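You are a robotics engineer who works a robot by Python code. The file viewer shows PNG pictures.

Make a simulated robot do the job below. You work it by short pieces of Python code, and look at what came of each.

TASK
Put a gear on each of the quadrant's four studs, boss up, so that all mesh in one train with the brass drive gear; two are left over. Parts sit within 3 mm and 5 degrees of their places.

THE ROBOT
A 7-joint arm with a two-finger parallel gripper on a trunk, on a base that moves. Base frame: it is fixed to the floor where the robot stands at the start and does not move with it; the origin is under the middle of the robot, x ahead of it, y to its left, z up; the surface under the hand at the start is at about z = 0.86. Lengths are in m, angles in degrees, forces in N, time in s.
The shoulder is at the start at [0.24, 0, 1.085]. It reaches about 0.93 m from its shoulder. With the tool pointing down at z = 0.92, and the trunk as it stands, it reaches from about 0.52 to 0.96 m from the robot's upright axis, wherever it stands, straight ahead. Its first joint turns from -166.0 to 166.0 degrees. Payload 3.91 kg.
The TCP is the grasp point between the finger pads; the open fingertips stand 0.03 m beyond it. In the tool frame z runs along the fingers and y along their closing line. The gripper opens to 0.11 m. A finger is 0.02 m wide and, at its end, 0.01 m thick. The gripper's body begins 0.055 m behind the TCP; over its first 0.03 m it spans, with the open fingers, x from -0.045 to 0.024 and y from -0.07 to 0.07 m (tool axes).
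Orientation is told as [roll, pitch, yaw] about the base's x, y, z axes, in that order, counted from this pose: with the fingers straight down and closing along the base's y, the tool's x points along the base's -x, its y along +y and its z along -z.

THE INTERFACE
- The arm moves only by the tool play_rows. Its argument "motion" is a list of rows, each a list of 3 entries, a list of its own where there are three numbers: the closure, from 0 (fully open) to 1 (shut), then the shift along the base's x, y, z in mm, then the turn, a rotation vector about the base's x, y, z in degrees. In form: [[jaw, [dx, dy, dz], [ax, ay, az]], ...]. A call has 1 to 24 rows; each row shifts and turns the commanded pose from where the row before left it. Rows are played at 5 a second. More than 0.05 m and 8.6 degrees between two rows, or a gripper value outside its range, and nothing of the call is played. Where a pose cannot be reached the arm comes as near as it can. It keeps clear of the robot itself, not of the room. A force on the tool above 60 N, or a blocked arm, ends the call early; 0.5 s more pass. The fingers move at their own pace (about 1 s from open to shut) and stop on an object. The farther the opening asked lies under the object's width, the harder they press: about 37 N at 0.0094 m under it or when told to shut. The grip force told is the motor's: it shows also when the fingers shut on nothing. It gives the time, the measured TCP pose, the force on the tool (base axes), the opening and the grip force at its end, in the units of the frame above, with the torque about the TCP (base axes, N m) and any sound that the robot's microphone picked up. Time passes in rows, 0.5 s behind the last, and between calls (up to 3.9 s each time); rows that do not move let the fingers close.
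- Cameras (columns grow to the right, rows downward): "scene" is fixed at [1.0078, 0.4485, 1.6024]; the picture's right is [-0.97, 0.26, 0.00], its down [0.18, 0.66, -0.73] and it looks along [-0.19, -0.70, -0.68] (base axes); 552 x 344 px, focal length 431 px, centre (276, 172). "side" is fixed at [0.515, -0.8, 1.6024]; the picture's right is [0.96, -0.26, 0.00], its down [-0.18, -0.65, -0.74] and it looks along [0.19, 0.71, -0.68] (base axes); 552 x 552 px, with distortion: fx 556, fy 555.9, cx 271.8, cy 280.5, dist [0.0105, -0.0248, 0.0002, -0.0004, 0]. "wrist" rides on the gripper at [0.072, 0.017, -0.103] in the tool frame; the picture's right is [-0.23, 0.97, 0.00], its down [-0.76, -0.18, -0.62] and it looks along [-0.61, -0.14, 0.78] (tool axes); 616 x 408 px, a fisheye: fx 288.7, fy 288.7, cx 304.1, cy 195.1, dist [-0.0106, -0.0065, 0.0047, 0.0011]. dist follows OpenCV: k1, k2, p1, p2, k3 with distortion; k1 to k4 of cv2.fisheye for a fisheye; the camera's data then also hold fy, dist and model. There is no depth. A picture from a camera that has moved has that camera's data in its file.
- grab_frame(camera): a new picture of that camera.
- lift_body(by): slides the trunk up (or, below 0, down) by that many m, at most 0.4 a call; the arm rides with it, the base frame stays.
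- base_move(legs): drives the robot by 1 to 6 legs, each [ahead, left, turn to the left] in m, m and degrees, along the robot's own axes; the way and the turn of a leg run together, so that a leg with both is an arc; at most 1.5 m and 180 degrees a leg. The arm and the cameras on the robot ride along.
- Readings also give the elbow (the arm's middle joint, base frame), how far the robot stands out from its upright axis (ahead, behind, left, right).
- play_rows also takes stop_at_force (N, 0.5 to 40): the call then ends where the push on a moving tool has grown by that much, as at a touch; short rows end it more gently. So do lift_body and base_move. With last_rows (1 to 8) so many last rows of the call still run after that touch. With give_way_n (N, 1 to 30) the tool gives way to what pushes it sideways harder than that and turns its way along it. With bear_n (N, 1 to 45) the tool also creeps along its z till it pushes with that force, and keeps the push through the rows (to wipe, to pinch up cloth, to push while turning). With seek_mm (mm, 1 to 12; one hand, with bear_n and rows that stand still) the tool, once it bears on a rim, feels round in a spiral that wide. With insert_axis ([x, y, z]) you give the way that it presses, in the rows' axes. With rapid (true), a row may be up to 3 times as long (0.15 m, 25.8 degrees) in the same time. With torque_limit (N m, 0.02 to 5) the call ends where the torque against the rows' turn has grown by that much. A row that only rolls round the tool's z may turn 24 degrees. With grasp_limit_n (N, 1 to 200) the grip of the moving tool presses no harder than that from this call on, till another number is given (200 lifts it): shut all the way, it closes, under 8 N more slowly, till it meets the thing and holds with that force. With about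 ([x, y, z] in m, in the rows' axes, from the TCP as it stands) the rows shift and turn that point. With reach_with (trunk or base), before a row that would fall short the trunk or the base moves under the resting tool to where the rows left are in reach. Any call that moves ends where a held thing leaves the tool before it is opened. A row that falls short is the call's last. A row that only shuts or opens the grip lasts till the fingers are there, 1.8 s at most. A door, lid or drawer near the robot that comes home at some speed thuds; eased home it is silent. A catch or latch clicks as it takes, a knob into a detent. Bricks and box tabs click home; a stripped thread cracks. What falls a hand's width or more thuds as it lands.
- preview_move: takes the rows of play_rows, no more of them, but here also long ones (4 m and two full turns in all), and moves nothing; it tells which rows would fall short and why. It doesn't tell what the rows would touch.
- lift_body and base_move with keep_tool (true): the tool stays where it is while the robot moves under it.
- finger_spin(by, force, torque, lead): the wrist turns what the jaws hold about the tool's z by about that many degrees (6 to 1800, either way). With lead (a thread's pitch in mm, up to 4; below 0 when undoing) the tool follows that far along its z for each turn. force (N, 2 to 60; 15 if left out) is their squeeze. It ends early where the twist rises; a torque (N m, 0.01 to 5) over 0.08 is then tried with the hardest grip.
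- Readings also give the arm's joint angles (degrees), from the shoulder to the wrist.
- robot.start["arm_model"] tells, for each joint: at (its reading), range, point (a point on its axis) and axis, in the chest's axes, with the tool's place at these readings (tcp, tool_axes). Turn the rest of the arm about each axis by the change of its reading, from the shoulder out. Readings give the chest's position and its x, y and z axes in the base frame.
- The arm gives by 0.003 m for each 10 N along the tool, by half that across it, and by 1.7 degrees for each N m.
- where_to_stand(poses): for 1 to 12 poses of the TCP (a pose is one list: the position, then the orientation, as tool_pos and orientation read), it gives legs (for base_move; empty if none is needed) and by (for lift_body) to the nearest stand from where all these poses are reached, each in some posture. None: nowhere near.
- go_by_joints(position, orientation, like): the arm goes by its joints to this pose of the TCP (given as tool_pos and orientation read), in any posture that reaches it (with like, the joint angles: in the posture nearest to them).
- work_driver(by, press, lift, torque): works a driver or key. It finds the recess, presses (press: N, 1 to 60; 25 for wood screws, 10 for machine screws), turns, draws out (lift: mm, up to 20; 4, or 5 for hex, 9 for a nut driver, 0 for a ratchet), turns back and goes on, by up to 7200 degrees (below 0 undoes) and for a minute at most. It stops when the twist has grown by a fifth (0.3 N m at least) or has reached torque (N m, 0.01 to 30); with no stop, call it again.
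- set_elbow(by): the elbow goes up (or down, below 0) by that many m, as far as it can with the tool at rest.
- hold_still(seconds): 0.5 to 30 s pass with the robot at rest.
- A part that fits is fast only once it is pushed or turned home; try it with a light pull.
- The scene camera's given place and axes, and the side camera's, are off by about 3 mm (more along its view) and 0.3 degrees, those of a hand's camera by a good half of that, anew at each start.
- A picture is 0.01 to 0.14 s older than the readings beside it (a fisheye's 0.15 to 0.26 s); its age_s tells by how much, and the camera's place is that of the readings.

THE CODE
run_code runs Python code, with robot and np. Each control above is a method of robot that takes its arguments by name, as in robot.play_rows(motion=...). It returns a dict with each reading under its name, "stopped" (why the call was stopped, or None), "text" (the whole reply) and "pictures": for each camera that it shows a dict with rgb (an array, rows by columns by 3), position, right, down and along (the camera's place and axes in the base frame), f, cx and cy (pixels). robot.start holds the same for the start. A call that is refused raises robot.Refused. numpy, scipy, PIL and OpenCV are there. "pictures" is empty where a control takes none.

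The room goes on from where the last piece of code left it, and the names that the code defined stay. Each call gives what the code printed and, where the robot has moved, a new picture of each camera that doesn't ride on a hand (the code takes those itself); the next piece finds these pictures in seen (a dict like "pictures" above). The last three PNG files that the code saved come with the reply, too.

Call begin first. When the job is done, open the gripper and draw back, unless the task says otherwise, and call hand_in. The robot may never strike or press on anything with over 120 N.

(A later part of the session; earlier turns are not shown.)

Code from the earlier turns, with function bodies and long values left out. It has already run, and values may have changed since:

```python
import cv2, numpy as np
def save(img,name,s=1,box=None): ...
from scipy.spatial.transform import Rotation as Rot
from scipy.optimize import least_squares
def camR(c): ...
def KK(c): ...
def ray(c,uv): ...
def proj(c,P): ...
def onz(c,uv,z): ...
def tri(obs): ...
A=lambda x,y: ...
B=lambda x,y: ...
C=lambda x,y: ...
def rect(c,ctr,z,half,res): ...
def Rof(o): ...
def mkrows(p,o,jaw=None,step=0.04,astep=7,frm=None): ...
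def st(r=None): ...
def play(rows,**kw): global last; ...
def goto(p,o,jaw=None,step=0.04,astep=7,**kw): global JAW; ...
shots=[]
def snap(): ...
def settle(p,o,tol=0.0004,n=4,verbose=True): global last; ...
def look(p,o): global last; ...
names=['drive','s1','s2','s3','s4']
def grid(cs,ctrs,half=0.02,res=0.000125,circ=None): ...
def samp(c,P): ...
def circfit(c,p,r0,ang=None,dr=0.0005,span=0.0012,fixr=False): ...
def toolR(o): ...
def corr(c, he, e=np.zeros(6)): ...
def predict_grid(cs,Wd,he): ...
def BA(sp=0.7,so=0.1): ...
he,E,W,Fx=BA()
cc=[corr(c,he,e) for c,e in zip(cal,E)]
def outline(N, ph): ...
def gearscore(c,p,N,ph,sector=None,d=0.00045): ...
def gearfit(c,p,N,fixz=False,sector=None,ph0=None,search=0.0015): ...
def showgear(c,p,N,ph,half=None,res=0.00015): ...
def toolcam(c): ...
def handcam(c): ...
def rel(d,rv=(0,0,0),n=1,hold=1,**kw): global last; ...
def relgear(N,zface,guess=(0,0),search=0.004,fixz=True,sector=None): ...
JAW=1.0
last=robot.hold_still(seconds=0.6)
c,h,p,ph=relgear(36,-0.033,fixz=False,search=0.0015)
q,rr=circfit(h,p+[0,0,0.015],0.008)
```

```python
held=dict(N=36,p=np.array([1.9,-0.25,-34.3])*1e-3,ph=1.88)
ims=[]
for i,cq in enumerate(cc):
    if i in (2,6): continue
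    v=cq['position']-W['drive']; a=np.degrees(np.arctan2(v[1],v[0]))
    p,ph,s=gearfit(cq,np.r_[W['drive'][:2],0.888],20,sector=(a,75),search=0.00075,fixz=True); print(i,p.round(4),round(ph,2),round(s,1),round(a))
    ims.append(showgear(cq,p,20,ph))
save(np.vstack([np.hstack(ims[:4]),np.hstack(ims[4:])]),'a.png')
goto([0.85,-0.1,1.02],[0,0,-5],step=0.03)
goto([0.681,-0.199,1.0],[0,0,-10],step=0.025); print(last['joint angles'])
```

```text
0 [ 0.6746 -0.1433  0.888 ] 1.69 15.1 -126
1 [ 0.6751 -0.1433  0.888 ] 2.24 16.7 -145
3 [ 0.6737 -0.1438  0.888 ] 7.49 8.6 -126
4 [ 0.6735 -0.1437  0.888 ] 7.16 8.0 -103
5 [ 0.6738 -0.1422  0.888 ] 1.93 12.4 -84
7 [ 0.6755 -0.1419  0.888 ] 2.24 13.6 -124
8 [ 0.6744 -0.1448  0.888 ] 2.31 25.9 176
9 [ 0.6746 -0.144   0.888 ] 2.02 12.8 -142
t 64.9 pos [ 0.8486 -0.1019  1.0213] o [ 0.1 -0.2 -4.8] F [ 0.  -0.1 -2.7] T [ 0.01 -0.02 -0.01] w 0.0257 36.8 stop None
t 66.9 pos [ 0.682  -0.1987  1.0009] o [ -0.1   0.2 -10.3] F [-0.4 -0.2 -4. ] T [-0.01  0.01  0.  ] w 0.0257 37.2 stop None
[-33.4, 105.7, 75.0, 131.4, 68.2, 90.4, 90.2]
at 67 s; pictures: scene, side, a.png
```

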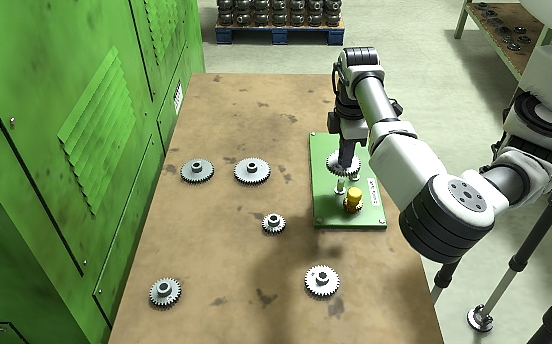

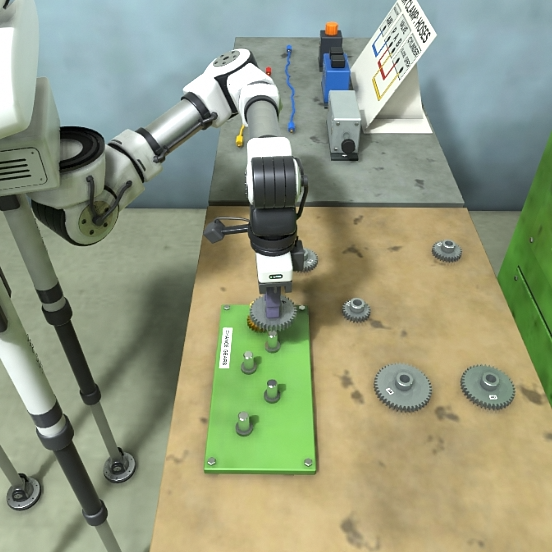

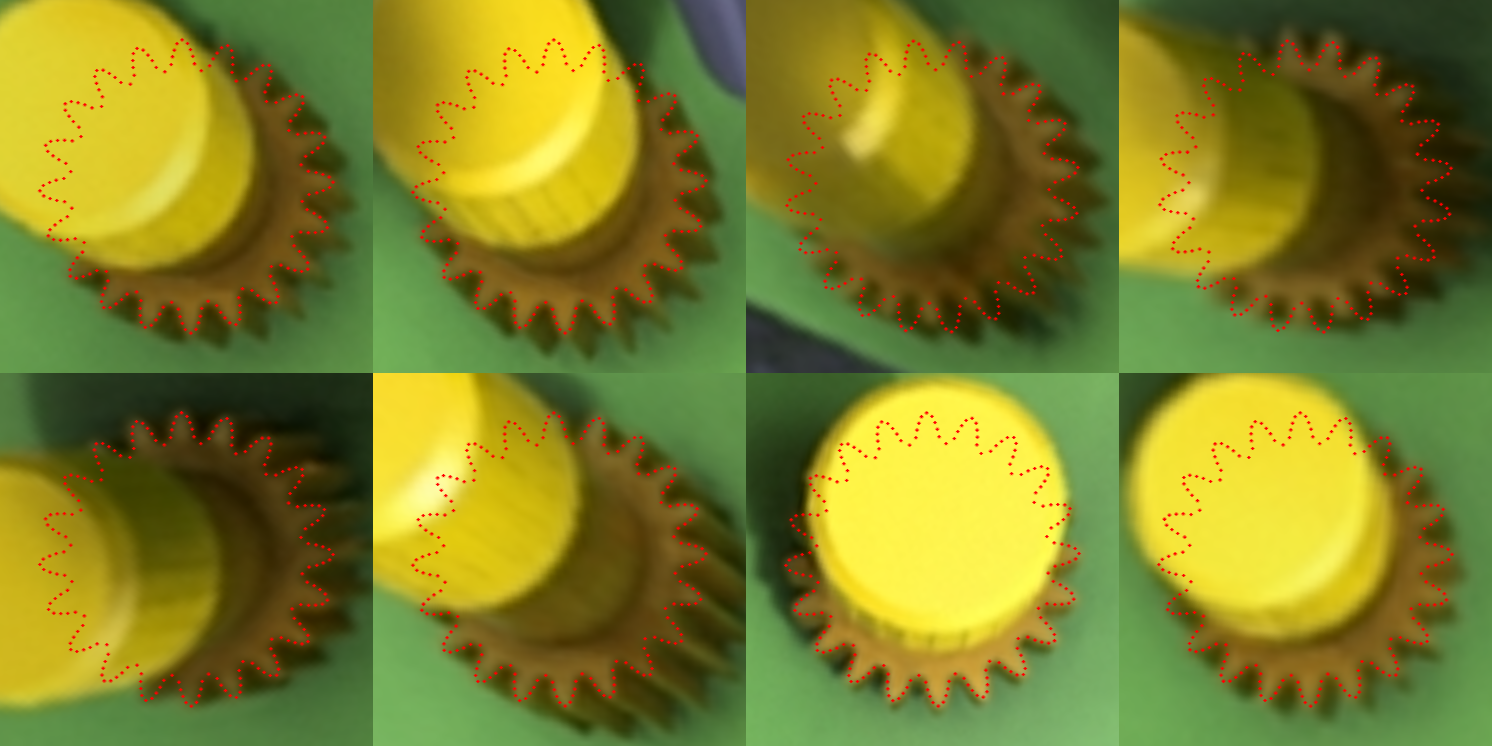

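```python
W['drive']=np.array([0.6739,-0.1444,0.9235])
def meshphase(Pa,Na,pha,Pb,Nb):
    th=np.degrees(np.arctan2(Pb[1]-Pa[1],Pb[0]-Pa[0])); ua=(pha-th)/(360/Na)
    return (th+180+(0.5-ua)*360/Nb)%(360/Nb)
def wantyaw(target,near):
    pit=360/held['N']; y=target-held['ph']; return y+pit*round((near-y)/pit)
tph=meshphase(W['drive'],20,2.1,W['s1'],36); yaw=wantyaw(tph,-12); print(tph,yaw)
def handpose_from_cam(cq):
    h=handcam(cq); R=camR(cq).T@camR(h); return cq['position']-R@h['position'],R
def localize(c,keys,show=True,extra=()):
    cq=corr(c,he); ob=[]
    for k in keys:
        best=None
        for d in [(0,0),(.001,0),(-.001,0),(0,.001),(0,-.001)]:
            q,_=circfit(cq,W[k]+[d[0],d[1],0],0.0064,dr=0.0004,fixr=True)
            a=np.radians(np.arange(0,360,5.)); U=np.c_[np.cos(a),np.sin(a),0*a]
            s=np.mean(np.linalg.norm(samp(cq,q+U*0.0068)-samp(cq,q+U*0.006),axis=1)**.7)
            if best is None or s>best[0]: best=(s,q)
        ob.append((W[k],proj(cq,best[1])[0],0.35)); print(k,((best[1]-W[k])*1000).round(2)[:2],round(best[0],1))
    ob+=list(extra)
    def res(e):
        c2=corr(c,he,e); return np.r_[np.ravel([(proj(c2,P)[0]-uv)/s for P,uv,s in ob]),e[:3]/0.8,e[3:]/0.12]
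    s=least_squares(res,np.zeros(6)); c2=corr(c,he,s.x); print('e',s.x.round(2),'res',s.fun[:2*len(ob)].round(1))
    return c2
def report(c2,k):
    t,R=handpose_from_cam(c2); g=t+R@(held['p']+[0,0,-0.012]); o=Rot.from_matrix(R).as_euler('xyz',degrees=True)
    print('hand',t.round(4),o.round(2),'gear bottom - stud top (mm)',((g-W[k])*1000).round(2),'gear phase',round((held['ph']+o[2])%(360/held['N']),2))
    return g-W[k],o
def hover(k,yaw,zb,**kw):
    p=np.r_[W[k][:2],zb]-Rof([0,0,yaw]).apply(held['p']+[0,0,-0.012])
    rows=mkrows(p,[0,0,yaw],step=kw.get('step',0.008),astep=3); play(rows+[[JAW,[0,0,0],[0,0,0]]]); st()
hover('s1',yaw,0.929)
c=snap(); c2=localize(c,['s2','s3','s4']); report(c2,'s1')
save(c['rgb'],'a.png',3,(80,0,500,270)); save(grid([c2],[W[k] for k in names],circ=[.0155]+[.0064]*4),'b.png')
```

```text
7.7815211733237035 -14.098478826676295
t 68.1 pos [ 0.6824 -0.1984  0.9739] o [  0.   0. -14.] F [ 0.  -0.3 -3.8] T [-0.02  0.01  0.01] w 0.0257 37.3 stop None
s2 [0.55 0.82] 25.8
s3 [-0.1   1.14] 8.6
s4 [-0.02  1.32] 7.2
e [-0.38 -0.51  0.44 -0.04  0.01  0.11] res [-0.6 -1.1  0.1  0.8  0.4  0.6]
hand [ 0.6816 -0.199   0.975 ] [  0.1   -0.02 -13.85] gear bottom - stud top (mm) [ 0.82  0.11 19.15] gear phase 8.03
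at 68 s; pictures: scene, side, a.png, b.png
```

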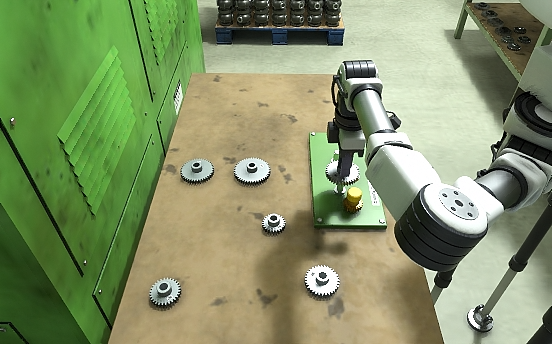

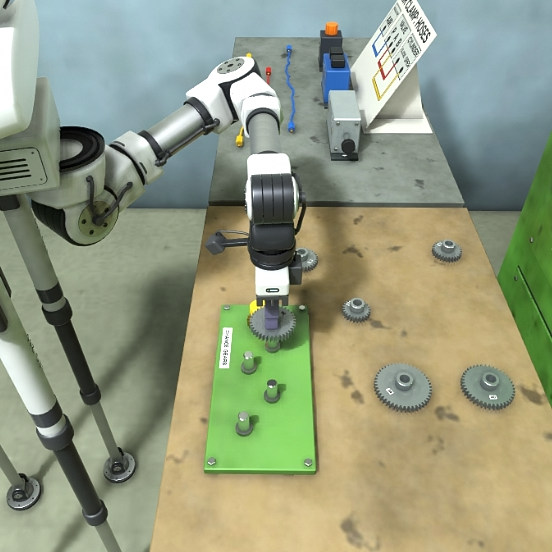

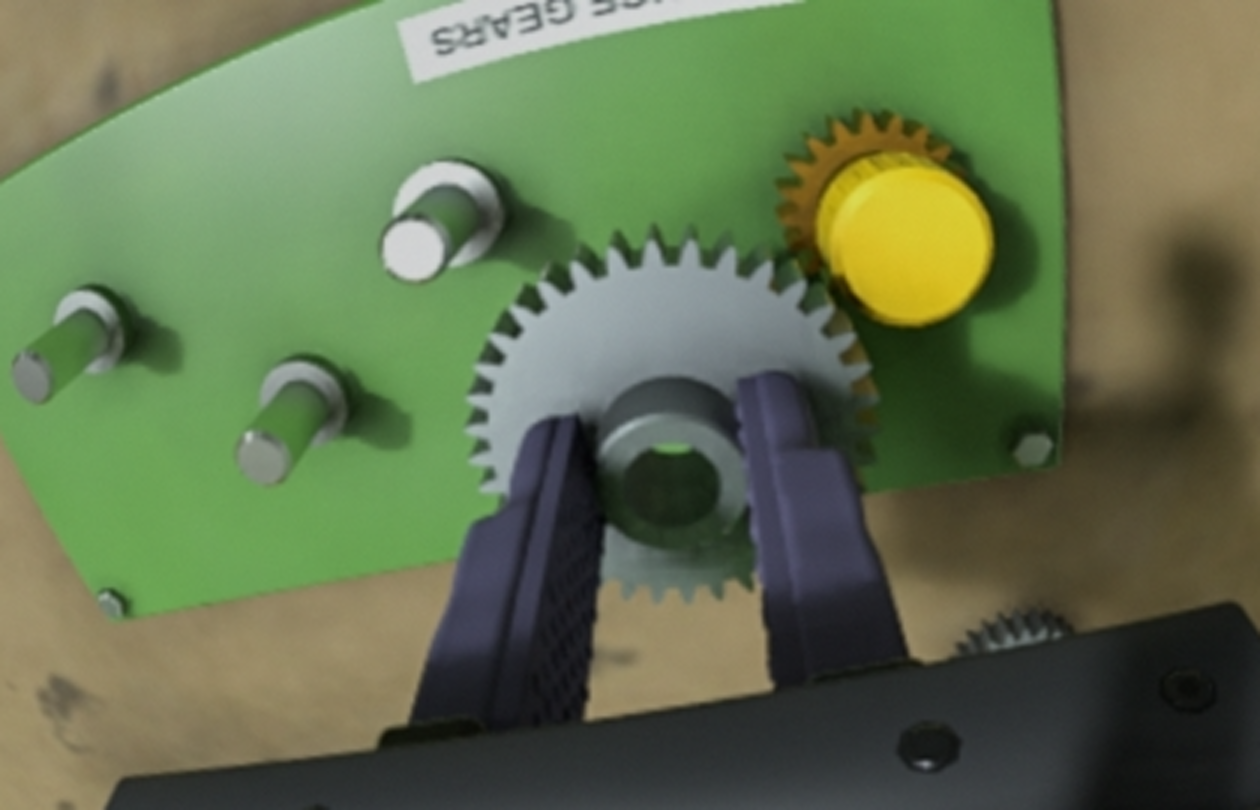

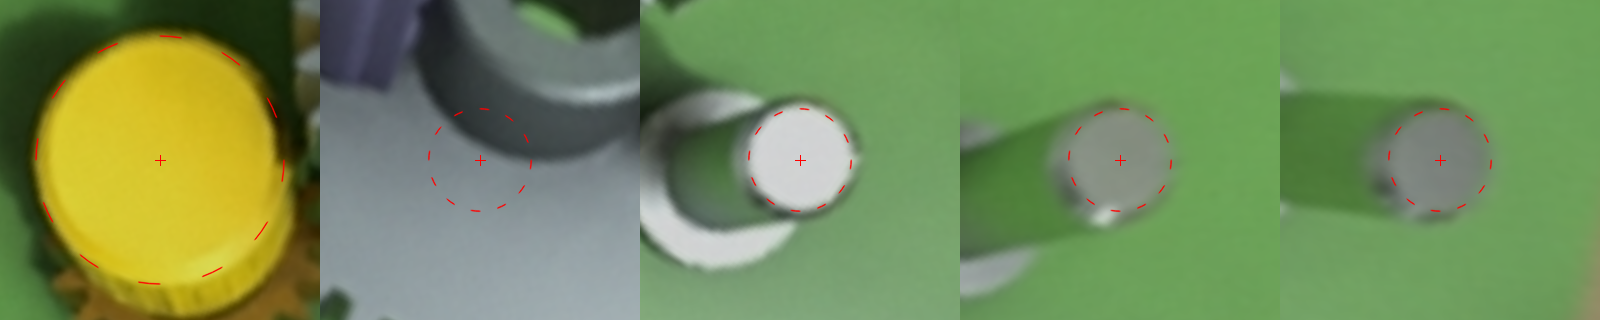

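```python
rel([-0.8,-0.1,-16],rv=(0,0,-0.2),n=4,hold=0,stop_at_force=4)
last=robot.hold_still(seconds=0.5); st()
c=snap(); c2=localize(c,['s2','s3','s4']); d,o=report(c2,'s1')
h=handcam(c); print(gearfit(h,held['p'],36,ph0=held['ph'],search=0))
save(c['rgb'],'a.png',3,(80,0,500,270)); save(grid([c2],[W[k] for k in names],circ=[.0155]+[.0064]*4),'b.png')
```

```text
t 69.3 pos [ 0.682  -0.1986  0.9574] o [  0.1   0.  -14.1] F [ 0.1  0.  -3.8] T [-0.02  0.01 -0.01] w 0.0257 36.7 stop None
t 69.8 pos [ 0.6817 -0.1985  0.9577] o [  0.    0.  -14.1] F [-0.4 -0.9 -4. ] T [-0.02  0.06  0.02] w 0.0257 37.1 stop None
s2 [ 0.52 -0.54] 27.0
s3 [0.61 2.67] 6.4
s4 [0.79 0.  ] 6.7
e [-0.67  0.42  1.34 -0.07 -0.1  -0.16] res [ 2.5 -1.5 -5.2  2.9  2.4 -0.9]
hand [ 0.6811 -0.1993  0.959 ] [ 1.000e-02 -1.200e-01 -1.424e+01] gear bottom - stud top (mm) [ 0.33 -0.27  3.17] gear phase 7.64
(array([ 0.0017678 , -0.00017624, -0.03413095]), np.float64(1.9194137997242933), np.float64(26.183870315551758))
at 70 s; pictures: scene, side, a.png, b.png
```

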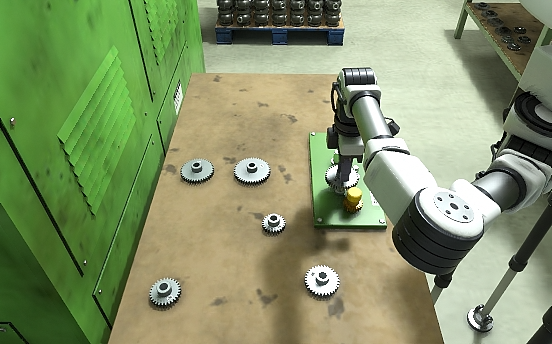

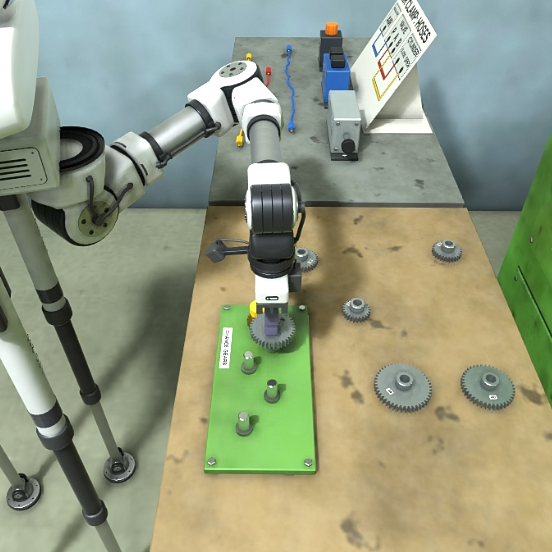

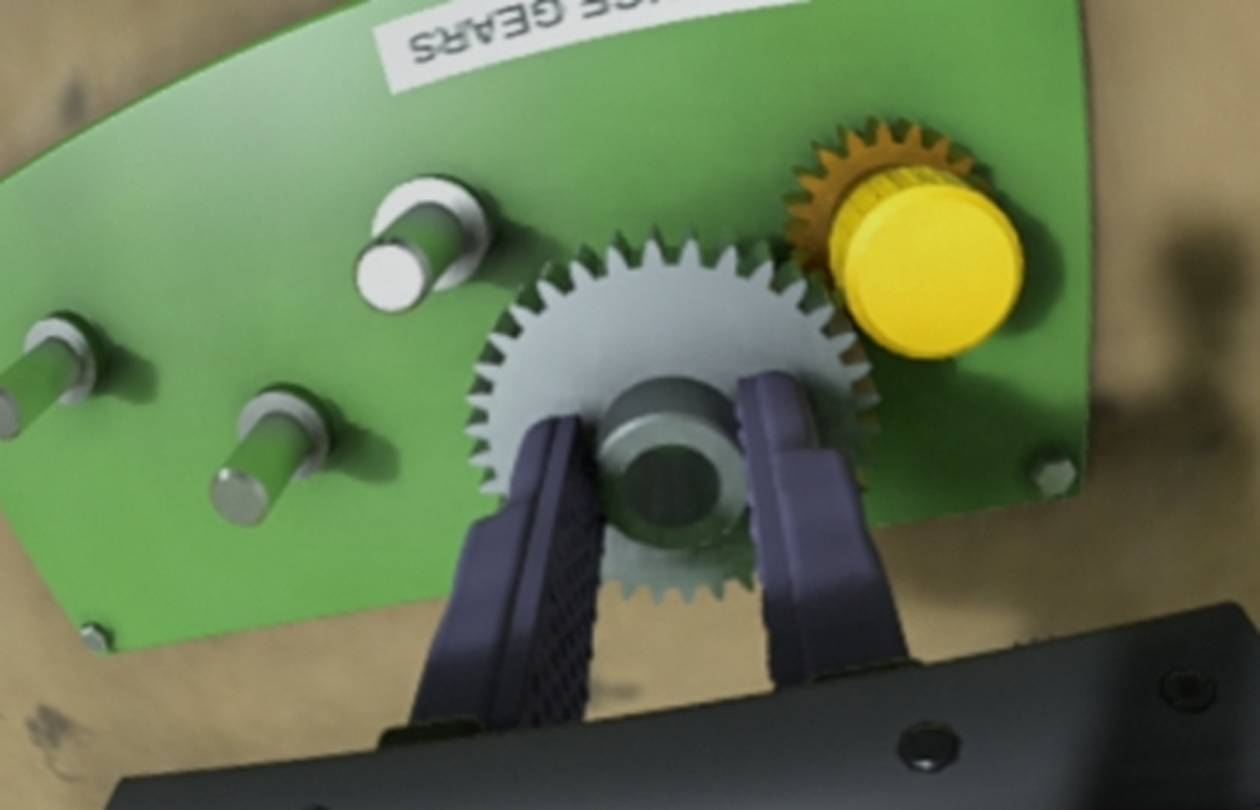

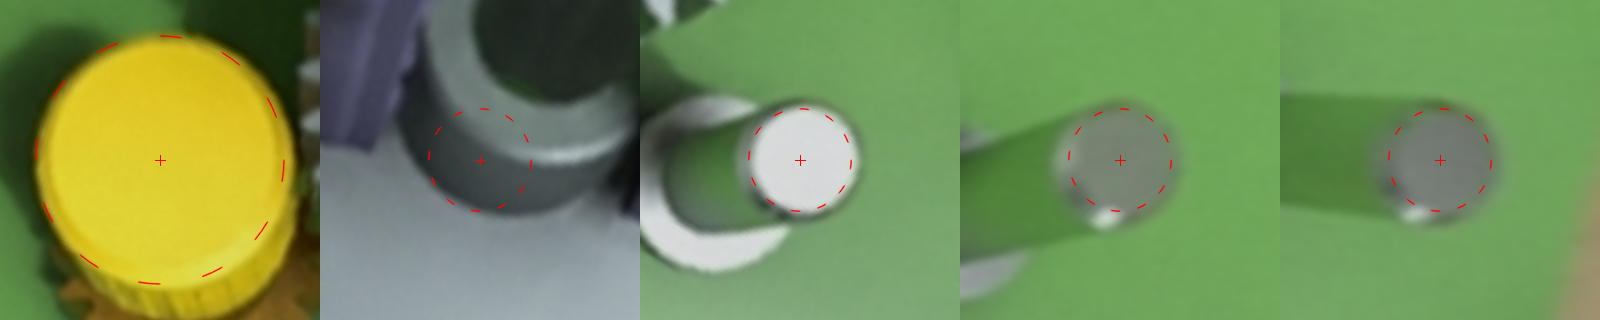

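```python
rel([-0.2,0,-14],n=7,hold=0,stop_at_force=5)
if not last['stopped']:
    rel([0,0,-24],n=12,hold=0,stop_at_force=5)
print(last['text'])
c=snap(); h=handcam(c); print(gearfit(h,held['p'],36,ph0=held['ph'],search=0))
save(c['rgb'],'a.png',3,(80,0,500,270))
```

```text
t 71.7 pos [ 0.6806 -0.1989  0.944 ] o [  0.1   0.  -14.1] F [-0.7 -0.8 -4.1] T [-0.01  0.    0.01] w 0.0257 37.4 stop None
t 73.6 pos [ 0.6812 -0.1993  0.9342] o [  0.1   0.  -14.1] F [-0.5 -0.7 -4.4] T [ 0.    0.03 -0.01] w 0.0263 36.6 stop stopped in row 7: the force on the tool changed by as much as was asked; the commanded pose now lies on the row's line, as far along as the tool got
time: 73.6
tool_pos: [0.6812, -0.1993, 0.9342]
orientation: [0.1, 0.0, -14.1]
ft_force: [-0.5, -0.7, -4.4]
ft_torque: [0.0, 0.03, -0.01]
grip_width: 0.0263
finger_force: 36.6
joint angles: [-32.5, 101.4, 84.3, 134.7, 77.9, 86.0, 91.8]
elbow: [0.7229, 0.1592, 1.1562]
joints allow a turn about the tool's z of: [80.0, -270.0]
trunk travel left (down, up): [-0.598, 0.084]
robot x, y, heading: [0.1715, -0.0033, 0.2]
stands out: [0.623, 0.34, 0.34, 0.34]
chest position: [0.309, 0.0004, 1.0828]
chest axes: [[1.0, 0.0, -0.0003], [0.0, 1.0, 0.0001], [0.0003, -0.0001, 1.0]]
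stopped in row 7: the force on the tool changed by as much as was asked; the commanded pose now lies on the row's line, as far along as the tool got
(array([ 1.73074720e-03,  2.99336191e-05, -3.38289237e-02]), np.float64(3.296899450381345), np.float64(31.94425392150879))
at 74 s; pictures: scene, side, a.png
```

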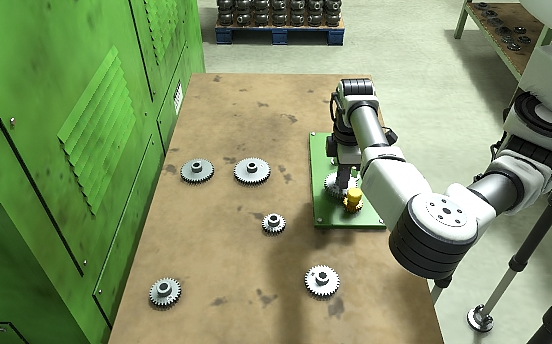

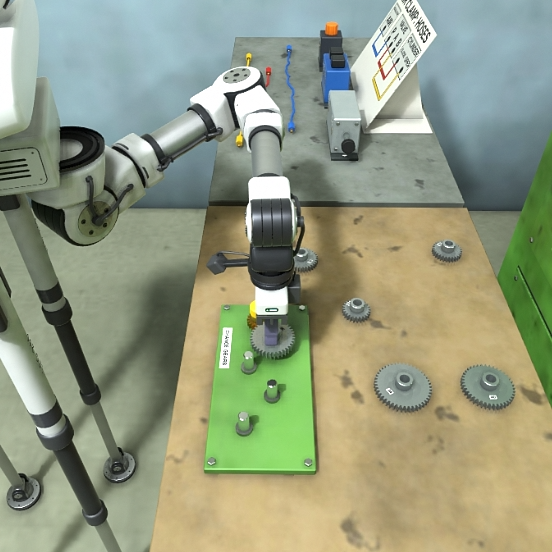

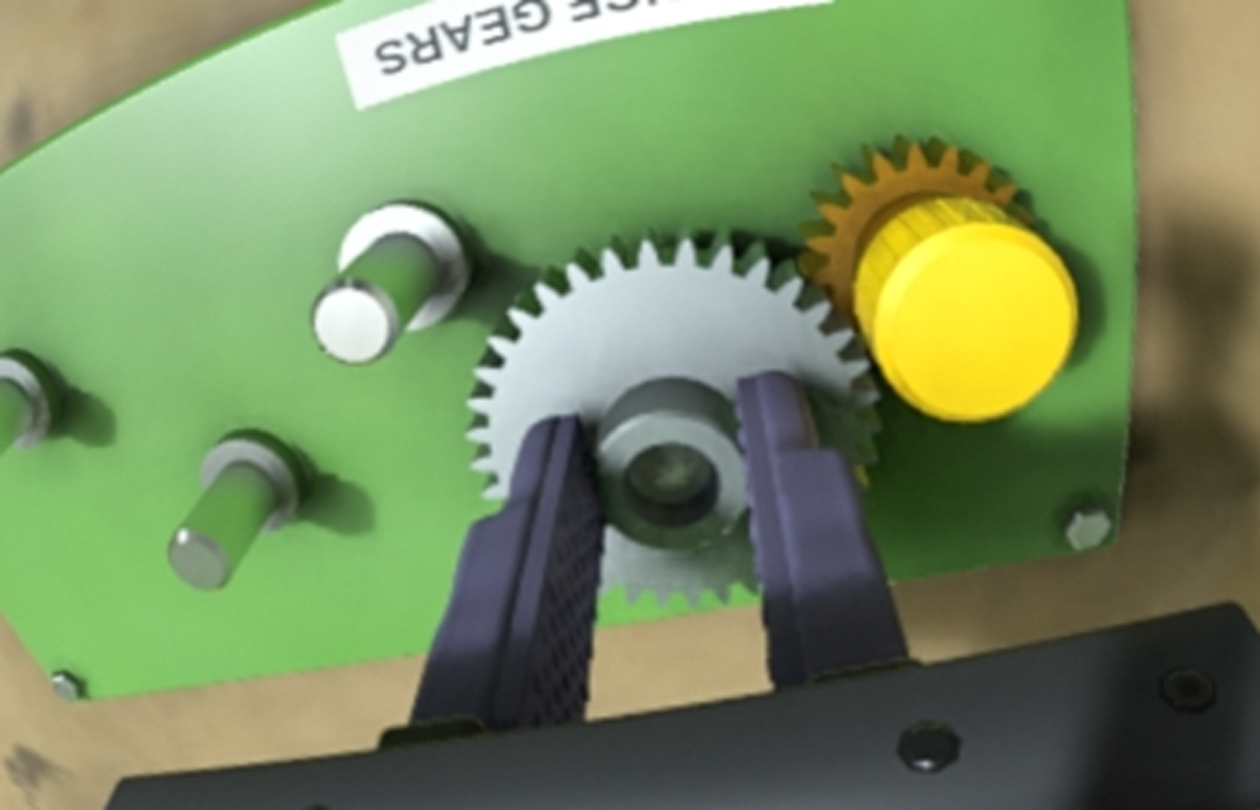

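```python
c2=localize(c,['s2','s3'])
pg,phg,_=gearfit(h,held['p'],36,ph0=3.3,search=0); held['ph']=phg
report(c2,'s1')
pd,phd,s=gearfit(c2,np.r_[W['drive'][:2],0.889],20,sector=(200,50),search=0.00075,fixz=True); print(pd,phd,s)
print('want',meshphase(W['drive'],20,phd,W['s1'],36))
t,R=handpose_from_cam(c2); g=t+R@pg
save(showgear(c2,pd,20,phd,half=0.04,res=0.0001),'a.png')
for cx in shots[-3:-1]:
    cq=corr(cx,he); print(gearfit(cq,np.r_[W['drive'][:2],0.889],20,sector=(200,50),search=0.00075,fixz=True))
```

```text
s2 [-0.08  0.09] 29.8
s3 [-0.03  0.1 ] 8.0
e [ 0.06 -0.08  0.02  0.    0.   -0.01] res [ 0.1  0.1 -0.1 -0.1]
hand [ 0.6807 -0.1991  0.9347] [ 1.000e-02  2.000e-02 -1.414e+01] gear bottom - stud top (mm) [ -0.14  -0.07 -21.09] gear phase 9.15
[ 0.67459339 -0.14437235  0.889     ] 2.035247821415104 26.823728561401367
want 7.81749460587087
(array([ 0.67539276, -0.1436452 ,  0.889     ]), np.float64(2.622148803527511), np.float64(18.745914459228516))
(array([ 0.67484474, -0.1452767 ,  0.889     ]), np.float64(1.9875869059478908), np.float64(21.537330627441406))
at 74 s; pictures: a.png
```

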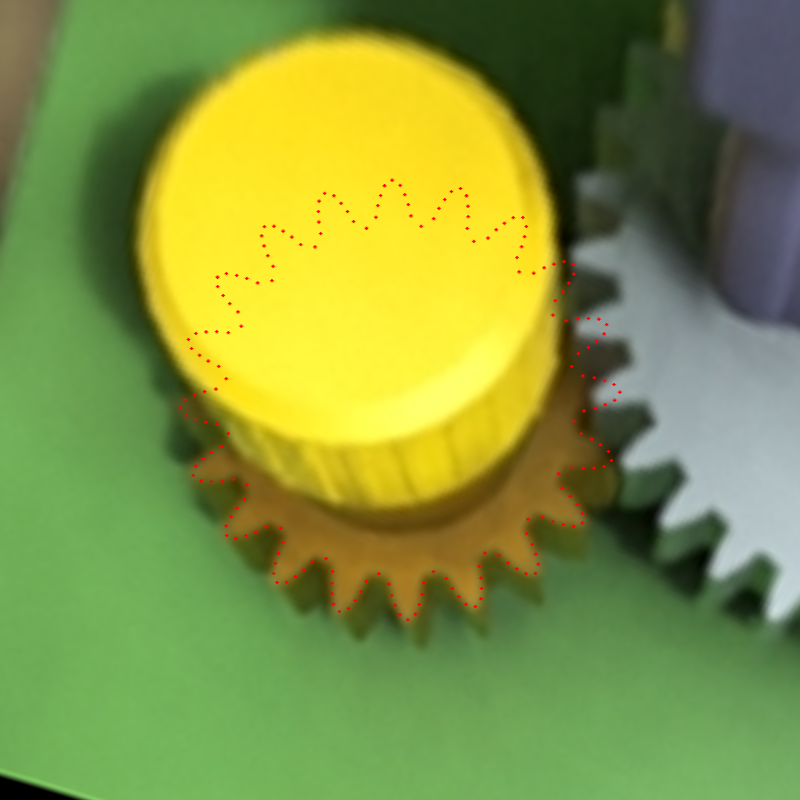

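```python
rel([0,0,3],n=2)
rel([0,0,0],rv=(0,0,-1.4),n=1)
last=robot.hold_still(seconds=0.5); st()
c=snap(); h=handcam(c); pg,phg,s=gearfit(h,held['p'],36,ph0=held['ph'],search=0); print(pg,phg,s); held['ph']=phg
c2=localize(c,['s2','s3']); report(c2,'s1')
rel([0,0,-8],n=16,hold=0,stop_at_force=3); print(last['text'])
c=snap(); h=handcam(c); pg,phg,s=gearfit(h,held['p'],36,ph0=held['ph'],search=0); print(pg,phg,s); held['ph']=phg
c2=localize(c,['s2','s3']); report(c2,'s1')
save(c['rgb'],'a.png',3,(80,0,500,270))
```

```text
t 74.3 pos [ 0.6808 -0.1983  0.9362] o [ -0.2  -0.1 -14.1] F [ 2.  -4.2 -6. ] T [-0.13 -0.06  0.  ] w 0.0263 36.7 stop None
t 74.9 pos [ 0.6807 -0.1982  0.9361] o [ -0.3  -0.4 -15.7] F [ 1.7 -4.4 -4.6] T [-0.1  -0.02  0.02] w 0.0263 37.4 stop None
t 75.4 pos [ 0.6807 -0.1982  0.9361] o [ -0.3  -0.4 -15.8] F [ 2.4 -2.8 -4.3] T [-0.09 -0.04 -0.02] w 0.0263 36.9 stop None
[ 1.71028249e-03  5.46573007e-05 -3.38453969e-02] 3.401301794109334 30.11417579650879
s2 [ 0.61 -1.02] 26.8
s3 [ 0.8  -1.61] 6.8
e [-0.48  0.56 -0.79  0.04 -0.   -0.02] res [-0.1 -0.   0.2 -0.3]
hand [ 0.6805 -0.1984  0.9381] [ -0.23  -0.42 -15.62] gear bottom - stud top (mm) [ -0.07   0.27 -17.72] gear phase 7.78
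t 77.8 pos [ 0.6811 -0.1986  0.9341] o [ -0.1  -0.2 -15.6] F [ 0.   0.  -3.6] T [ 0.   -0.01  0.01] w 0.0263 37.1 stop stopped in row 9: the force on the tool changed by as much as was asked; the commanded pose now lies on the row's line, as far along as the tool got
time: 77.8
tool_pos: [0.6811, -0.1986, 0.9341]
orientation: [-0.1, -0.2, -15.6]
ft_force: [0.0, 0.0, -3.6]
ft_torque: [0.0, -0.01, 0.01]
grip_width: 0.0263
finger_force: 37.1
joint angles: [-32.6, 101.2, 84.4, 134.9, 78.3, 86.0, 93.3]
elbow: [0.7253, 0.1601, 1.1582]
joints allow a turn about the tool's z of: [80.0, -270.0]
trunk travel left (down, up): [-0.598, 0.084]
robot x, y, heading: [0.1715, -0.0033, 0.2]
stands out: [0.622, 0.34, 0.34, 0.34]
chest position: [0.309, 0.0004, 1.0828]
chest axes: [[1.0, 0.0, -0.0002], [0.0, 1.0, 0.0001], [0.0002, -0.0001, 1.0]]
stopped in row 9: the force on the tool changed by as much as was asked; the commanded pose now lies on the row's line, as far along as the tool got
[ 1.68733659e-03  5.76260180e-05 -3.37984458e-02] 3.402130742551062 29.665340423583984
s2 [-0.93 -0.99] 26.2
s3 [-0.96 -1.35] 7.6
e [ 0.97  0.74 -0.44  0.02 -0.01  0.03] res [ 0.  -0.   0.5  0.1]
hand [ 0.6808 -0.1991  0.934 ] [ -0.08  -0.14 -15.78] gear bottom - stud top (mm) [  0.04  -0.19 -21.81] gear phase 7.62
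at 78 s; pictures: scene, side, a.png
```

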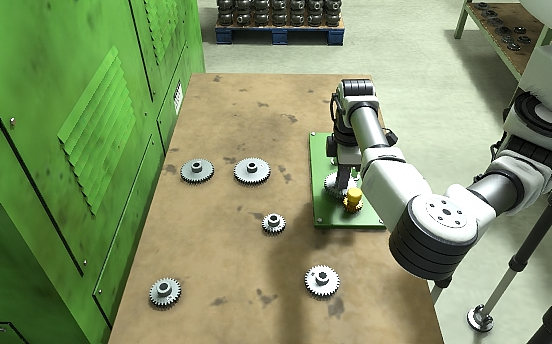

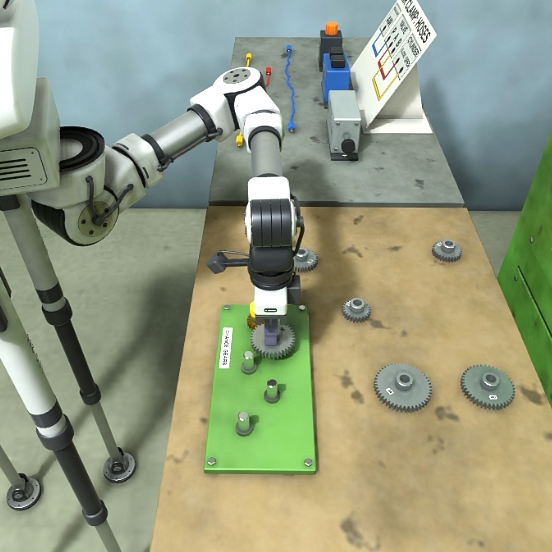

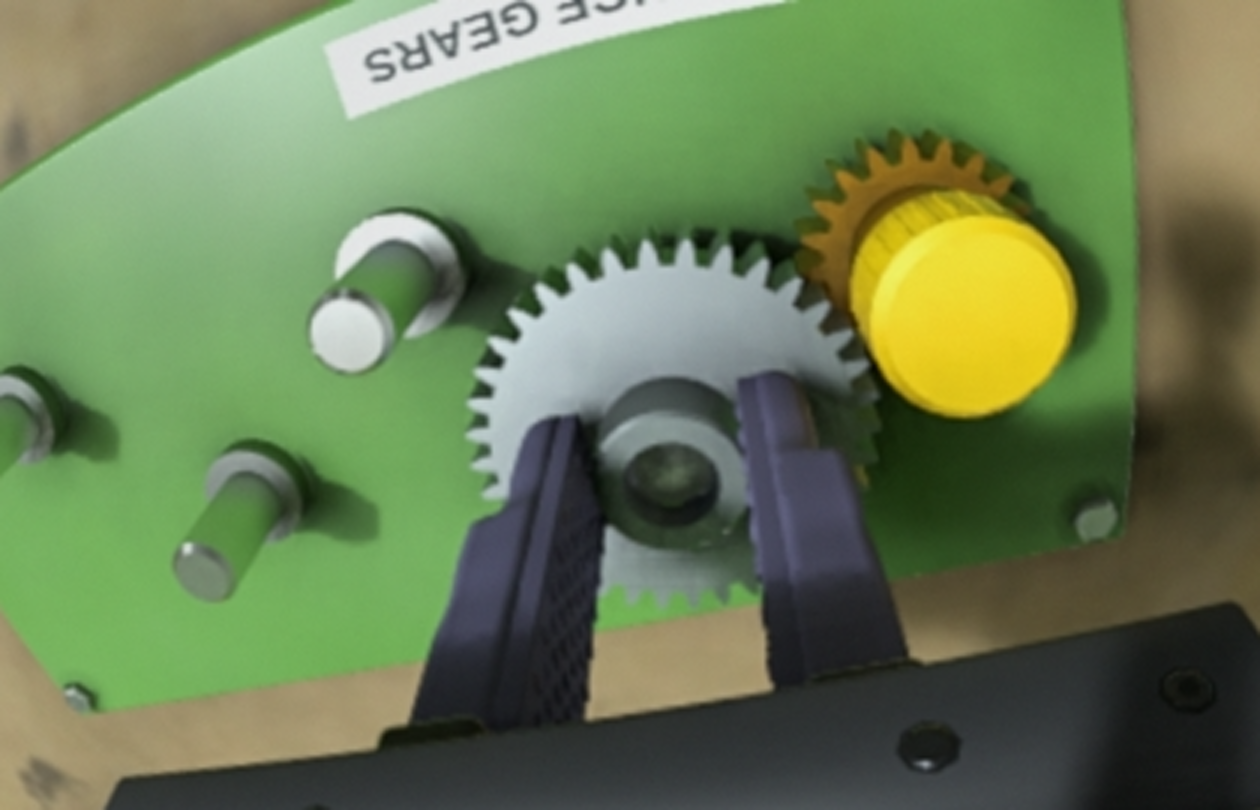

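```python
def stepdown(n,d=1.0,fmax=6,f0=-3.9):
    for i in range(n):
        play([[JAW,[0,0,-d],[0,0,0]]]+[[JAW,[0,0,0],[0,0,0]]]*3)
        F=np.array(last.get('mean force',last['ft_force'])); print(np.round(last['tool_pos'],4),last['orientation'],F.round(1),last['ft_torque'],last['grip_width'],last['stopped'])
        if F[2]-f0>fmax or np.hypot(F[0],F[1])>12 or last['stopped']: break
stepdown(5)
c=snap(); h=handcam(c); pg,phg,s=gearfit(h,held['p'],36,ph0=held['ph'],search=0); print(pg,phg,s); held['ph']=phg
c2=localize(c,['s2','s3']); report(c2,'s1')
print(gearfit(c2,np.r_[W['drive'][:2],0.890],20,sector=(200,50),search=0.00075,fixz=True))
save(c['rgb'],'a.png',3,(80,0,500,270))
```

```text
[ 0.6811 -0.1986  0.934 ] [-0.1, -0.3, -15.6] [ 2.8 -0.6 -3.1] [-0.01, -0.06, -0.01] 0.0263 None
[ 0.681  -0.1987  0.9336] [-0.1, -0.3, -15.6] [ 2.6 -0.9 -1.3] [0.0, 0.0, -0.01] 0.0263 None
[ 0.6802 -0.1992  0.931 ] [-0.1, -0.3, -15.6] [ 3.  -1.1 -1.1] [-0.06, -0.07, -0.01] 0.0263 None
[ 0.6809 -0.1993  0.9298] [-0.1, -0.3, -15.6] [ 3.4 -0.8 -2.1] [0.0, -0.06, -0.03] 0.0263 None
[ 0.6809 -0.1993  0.9296] [-0.1, -0.3, -15.6] [ 3.  -0.8 -1.2] [-0.05, -0.01, -0.01] 0.0263 None
[ 1.62887909e-03  3.25522644e-05 -3.36561597e-02] 3.5400799869812807 31.435667037963867
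s2 [-0.37  2.26] 28.2
s3 [-0.73  3.23] 8.3
e [ 0.16 -1.36  1.4  -0.06  0.01  0.03] res [-0.1  0.  -0.3  0.5]
hand [ 0.6807 -0.1992  0.9297] [ -0.08  -0.24 -15.58] gear bottom - stud top (mm) [  0.04  -0.38 -26.07] gear phase 7.96
(array([ 0.67405633, -0.14460121,  0.89      ]), np.float64(1.9437479163780422), np.float64(27.796098709106445))
at 82 s; pictures: scene, side, a.png
```

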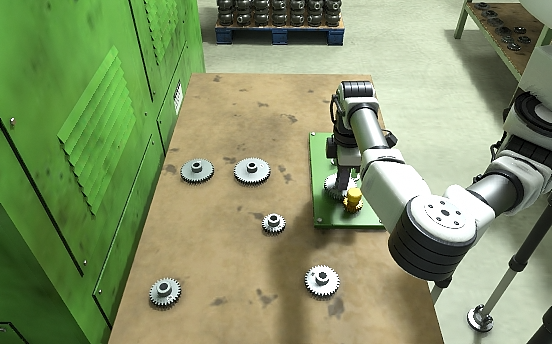

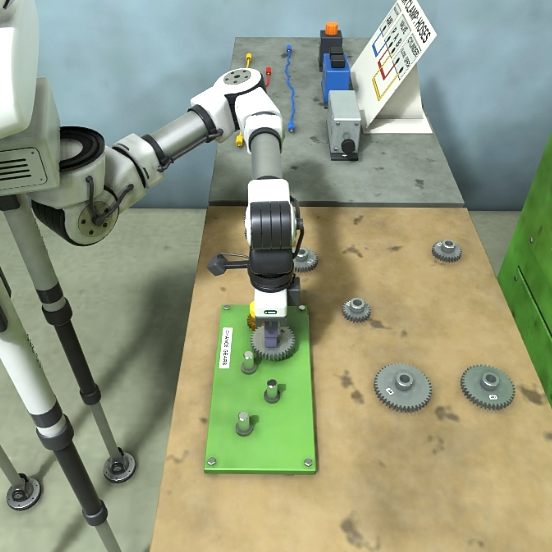

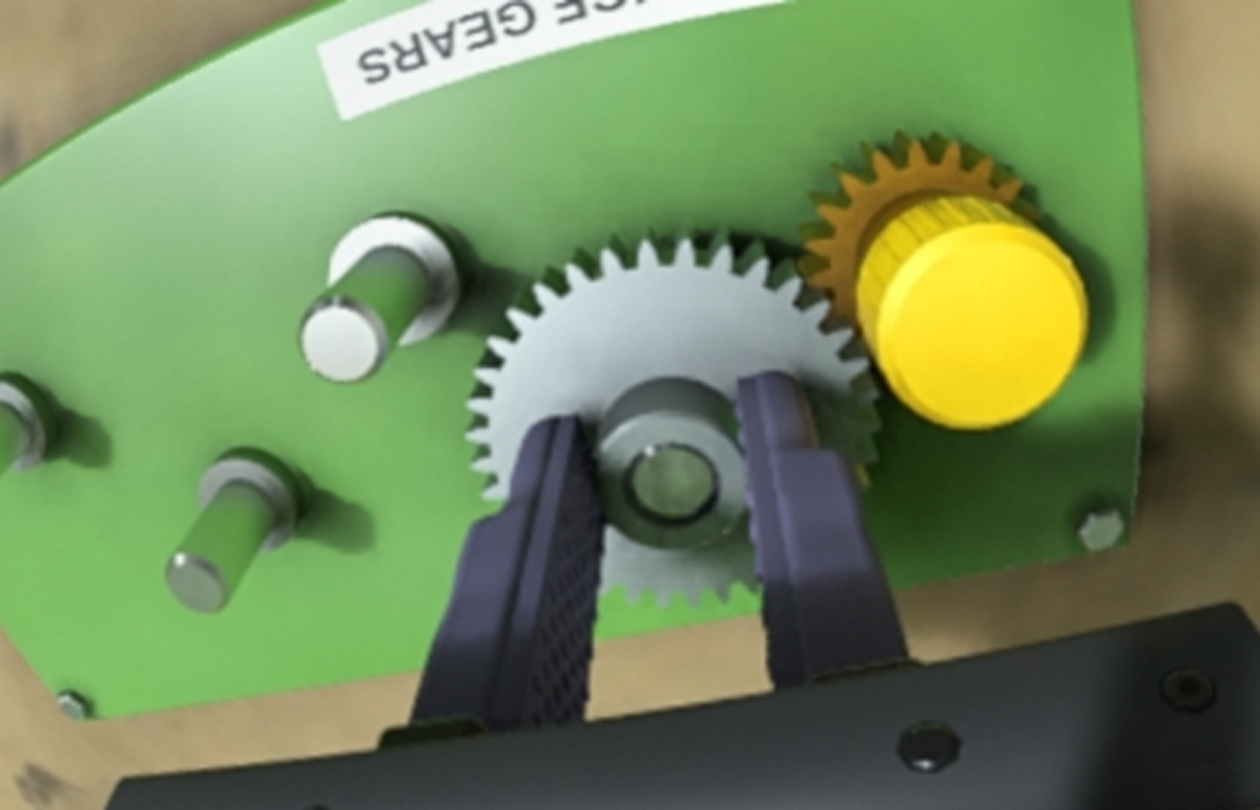

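```python
rel([0.4,-0.1,0])
stepdown(12,fmax=7)
c=snap(); h=handcam(c); pg,phg,s=gearfit(h,held['p'],36,ph0=held['ph'],search=0); print(pg,phg,s); held['ph']=phg
c2=localize(c,['s2','s3']); report(c2,'s1')
save(c['rgb'],'a.png',3,(80,0,500,270))
```

```text
t 82.7 pos [ 0.6809 -0.1993  0.9296] o [ -0.1  -0.3 -15.6] F [ 3.9 -1.7 -1.7] T [-0.02 -0.04 -0.02] w 0.0263 36.9 stop None
[ 0.6814 -0.1991  0.9277] [-0.1, -0.1, -15.6] [ 0.6 -0.4 -3.3] [-0.02, 0.03, 0.02] 0.0263 None
[ 0.6821 -0.199   0.9267] [-0.1, -0.1, -15.6] [-0.  -0.2 -3.4] [0.05, 0.06, -0.02] 0.0263 None
[ 0.6806 -0.1996  0.9272] [-0.1, -0.1, -15.6] [-0.1 -0.2 -3.5] [0.0, 0.04, 0.0] 0.0263 None
[ 0.6819 -0.1984  0.9265] [-0.1, -0.1, -15.6] [-0.4  0.2 -2.8] [-0.02, 0.04, -0.04] 0.0263 None
[ 0.6819 -0.1984  0.9265] [-0.1, -0.2, -15.6] [ 2.8 -0.3 -0.1] [0.06, 0.07, -0.06] 0.0263 None
[ 0.6819 -0.1984  0.9265] [-0.1, -0.2, -15.6] [ 2.8 -0.5  2.4] [0.03, -0.02, -0.03] 0.0263 None
[ 0.6819 -0.1981  0.9265] [-0.3, -0.3, -15.7] [ 2.  -2.4  4.8] [-0.05, 0.03, -0.01] 0.0263 None
[ 1.75284331e-03 -5.98854113e-05 -3.39849238e-02] 3.8352946338333695 27.64380645751953
s2 [-0.78  0.1 ] 22.9
s3 [-0.4  -0.57] 6.8
e [ 0.76 -0.37 -0.52  0.05  0.   -0.01] res [-0.   0.8  0.1 -0.8]
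hand [ 0.6807 -0.1984  0.9261] [ -0.24  -0.34 -15.56] gear bottom - stud top (mm) [ 1.000e-02  3.200e-01 -2.976e+01] gear phase 8.28
at 89 s; pictures: scene, side, a.png
```

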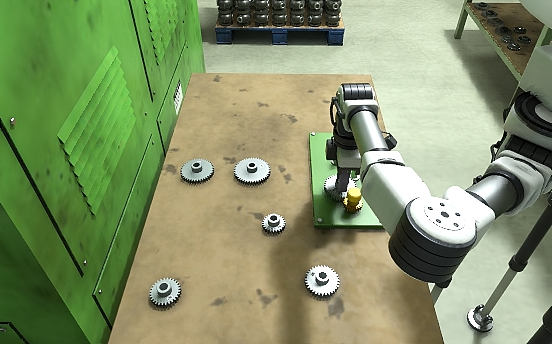

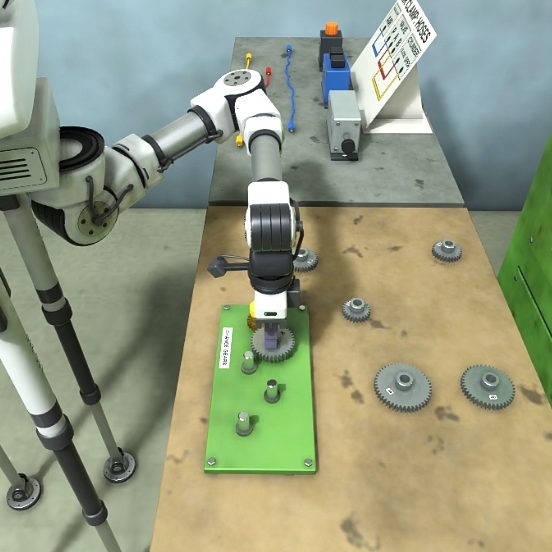

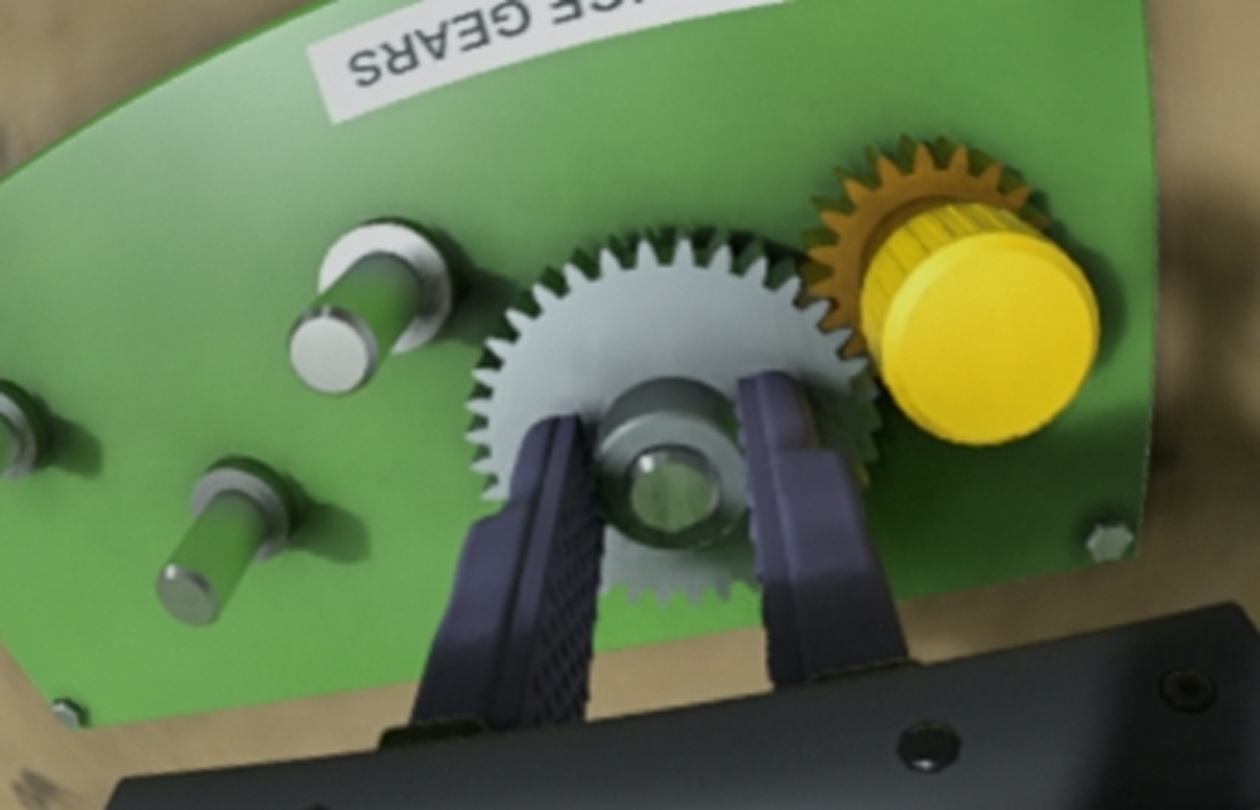

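```python
rel([0,0,1.5])
JAW=0.68; rel([0,0,0],hold=2)
rel([0,0,30],n=6,hold=0,stop_at_force=6)
rel([0,0,15],n=1)
JAW=0.5
c=look([0.705,-0.19,0.975],[0,0,-10]); c2=localize(c,['s2','s3'])
p1,ph1,s=gearfit(c2,np.r_[W['s1'][:2],0.891],36,search=0.00075); print(p1,ph1,s)
pd,phd,s=gearfit(c2,np.r_[W['drive'][:2],0.891],20,sector=(200,70),search=0.00075,fixz=True); print(pd,phd,s)
save(c['rgb'],'a.png',3,(80,0,500,270)); save(showgear(c2,p1,36,ph1,half=0.07,res=0.00015),'b.png')
```

```text
t 89.5 pos [ 0.682  -0.1983  0.9264] o [ -0.1  -0.1 -15.7] F [ 0.8 -0.5 -0.6] T [ 0.02  0.   -0.01] w 0.0263 37.0 stop None
t 90.7 pos [ 0.6809 -0.1991  0.9249] o [ -0.1  -0.1 -15.7] F [ 0.2 -0.7 -0.8] T [ 0.01  0.02 -0.01] w 0.0351 0.1 stop None
t 92.3 pos [ 0.6806 -0.1993  0.9539] o [ -0.1  -0.2 -15.7] F [ 0.4 -0.1  0.9] T [-0.01  0.   -0.03] w 0.0351 0.1 stop None
t 92.9 pos [ 0.6812 -0.1978  0.9685] o [ -0.1  -0.2 -15.7] F [1.1 0.3 0.1] T [0.01 0.04 0.03] w 0.0351 0.0 stop None
t 94.2 pos [ 0.7048 -0.19    0.9754] o [ 0.2  0.1 -9.9] F [ 0.3  0.4 -0.3] T [-0.04  0.01  0.05] w 0.0546 0.0 stop None
s2 [-0.34  0.08] 21.0
s3 [-0.49  0.5 ] 8.6
e [ 0.35  0.06  0.4  -0.03 -0.01  0.01] res [ 0.3 -0.3 -0.3  0.5]
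[ 0.68265143 -0.1998252   0.89131492] 8.132568282890698 35.08701705932617
[ 0.67385924 -0.14484427  0.891     ] 1.5455799018566374 20.695232391357422
at 94 s; pictures: scene, side, a.png, b.png
```

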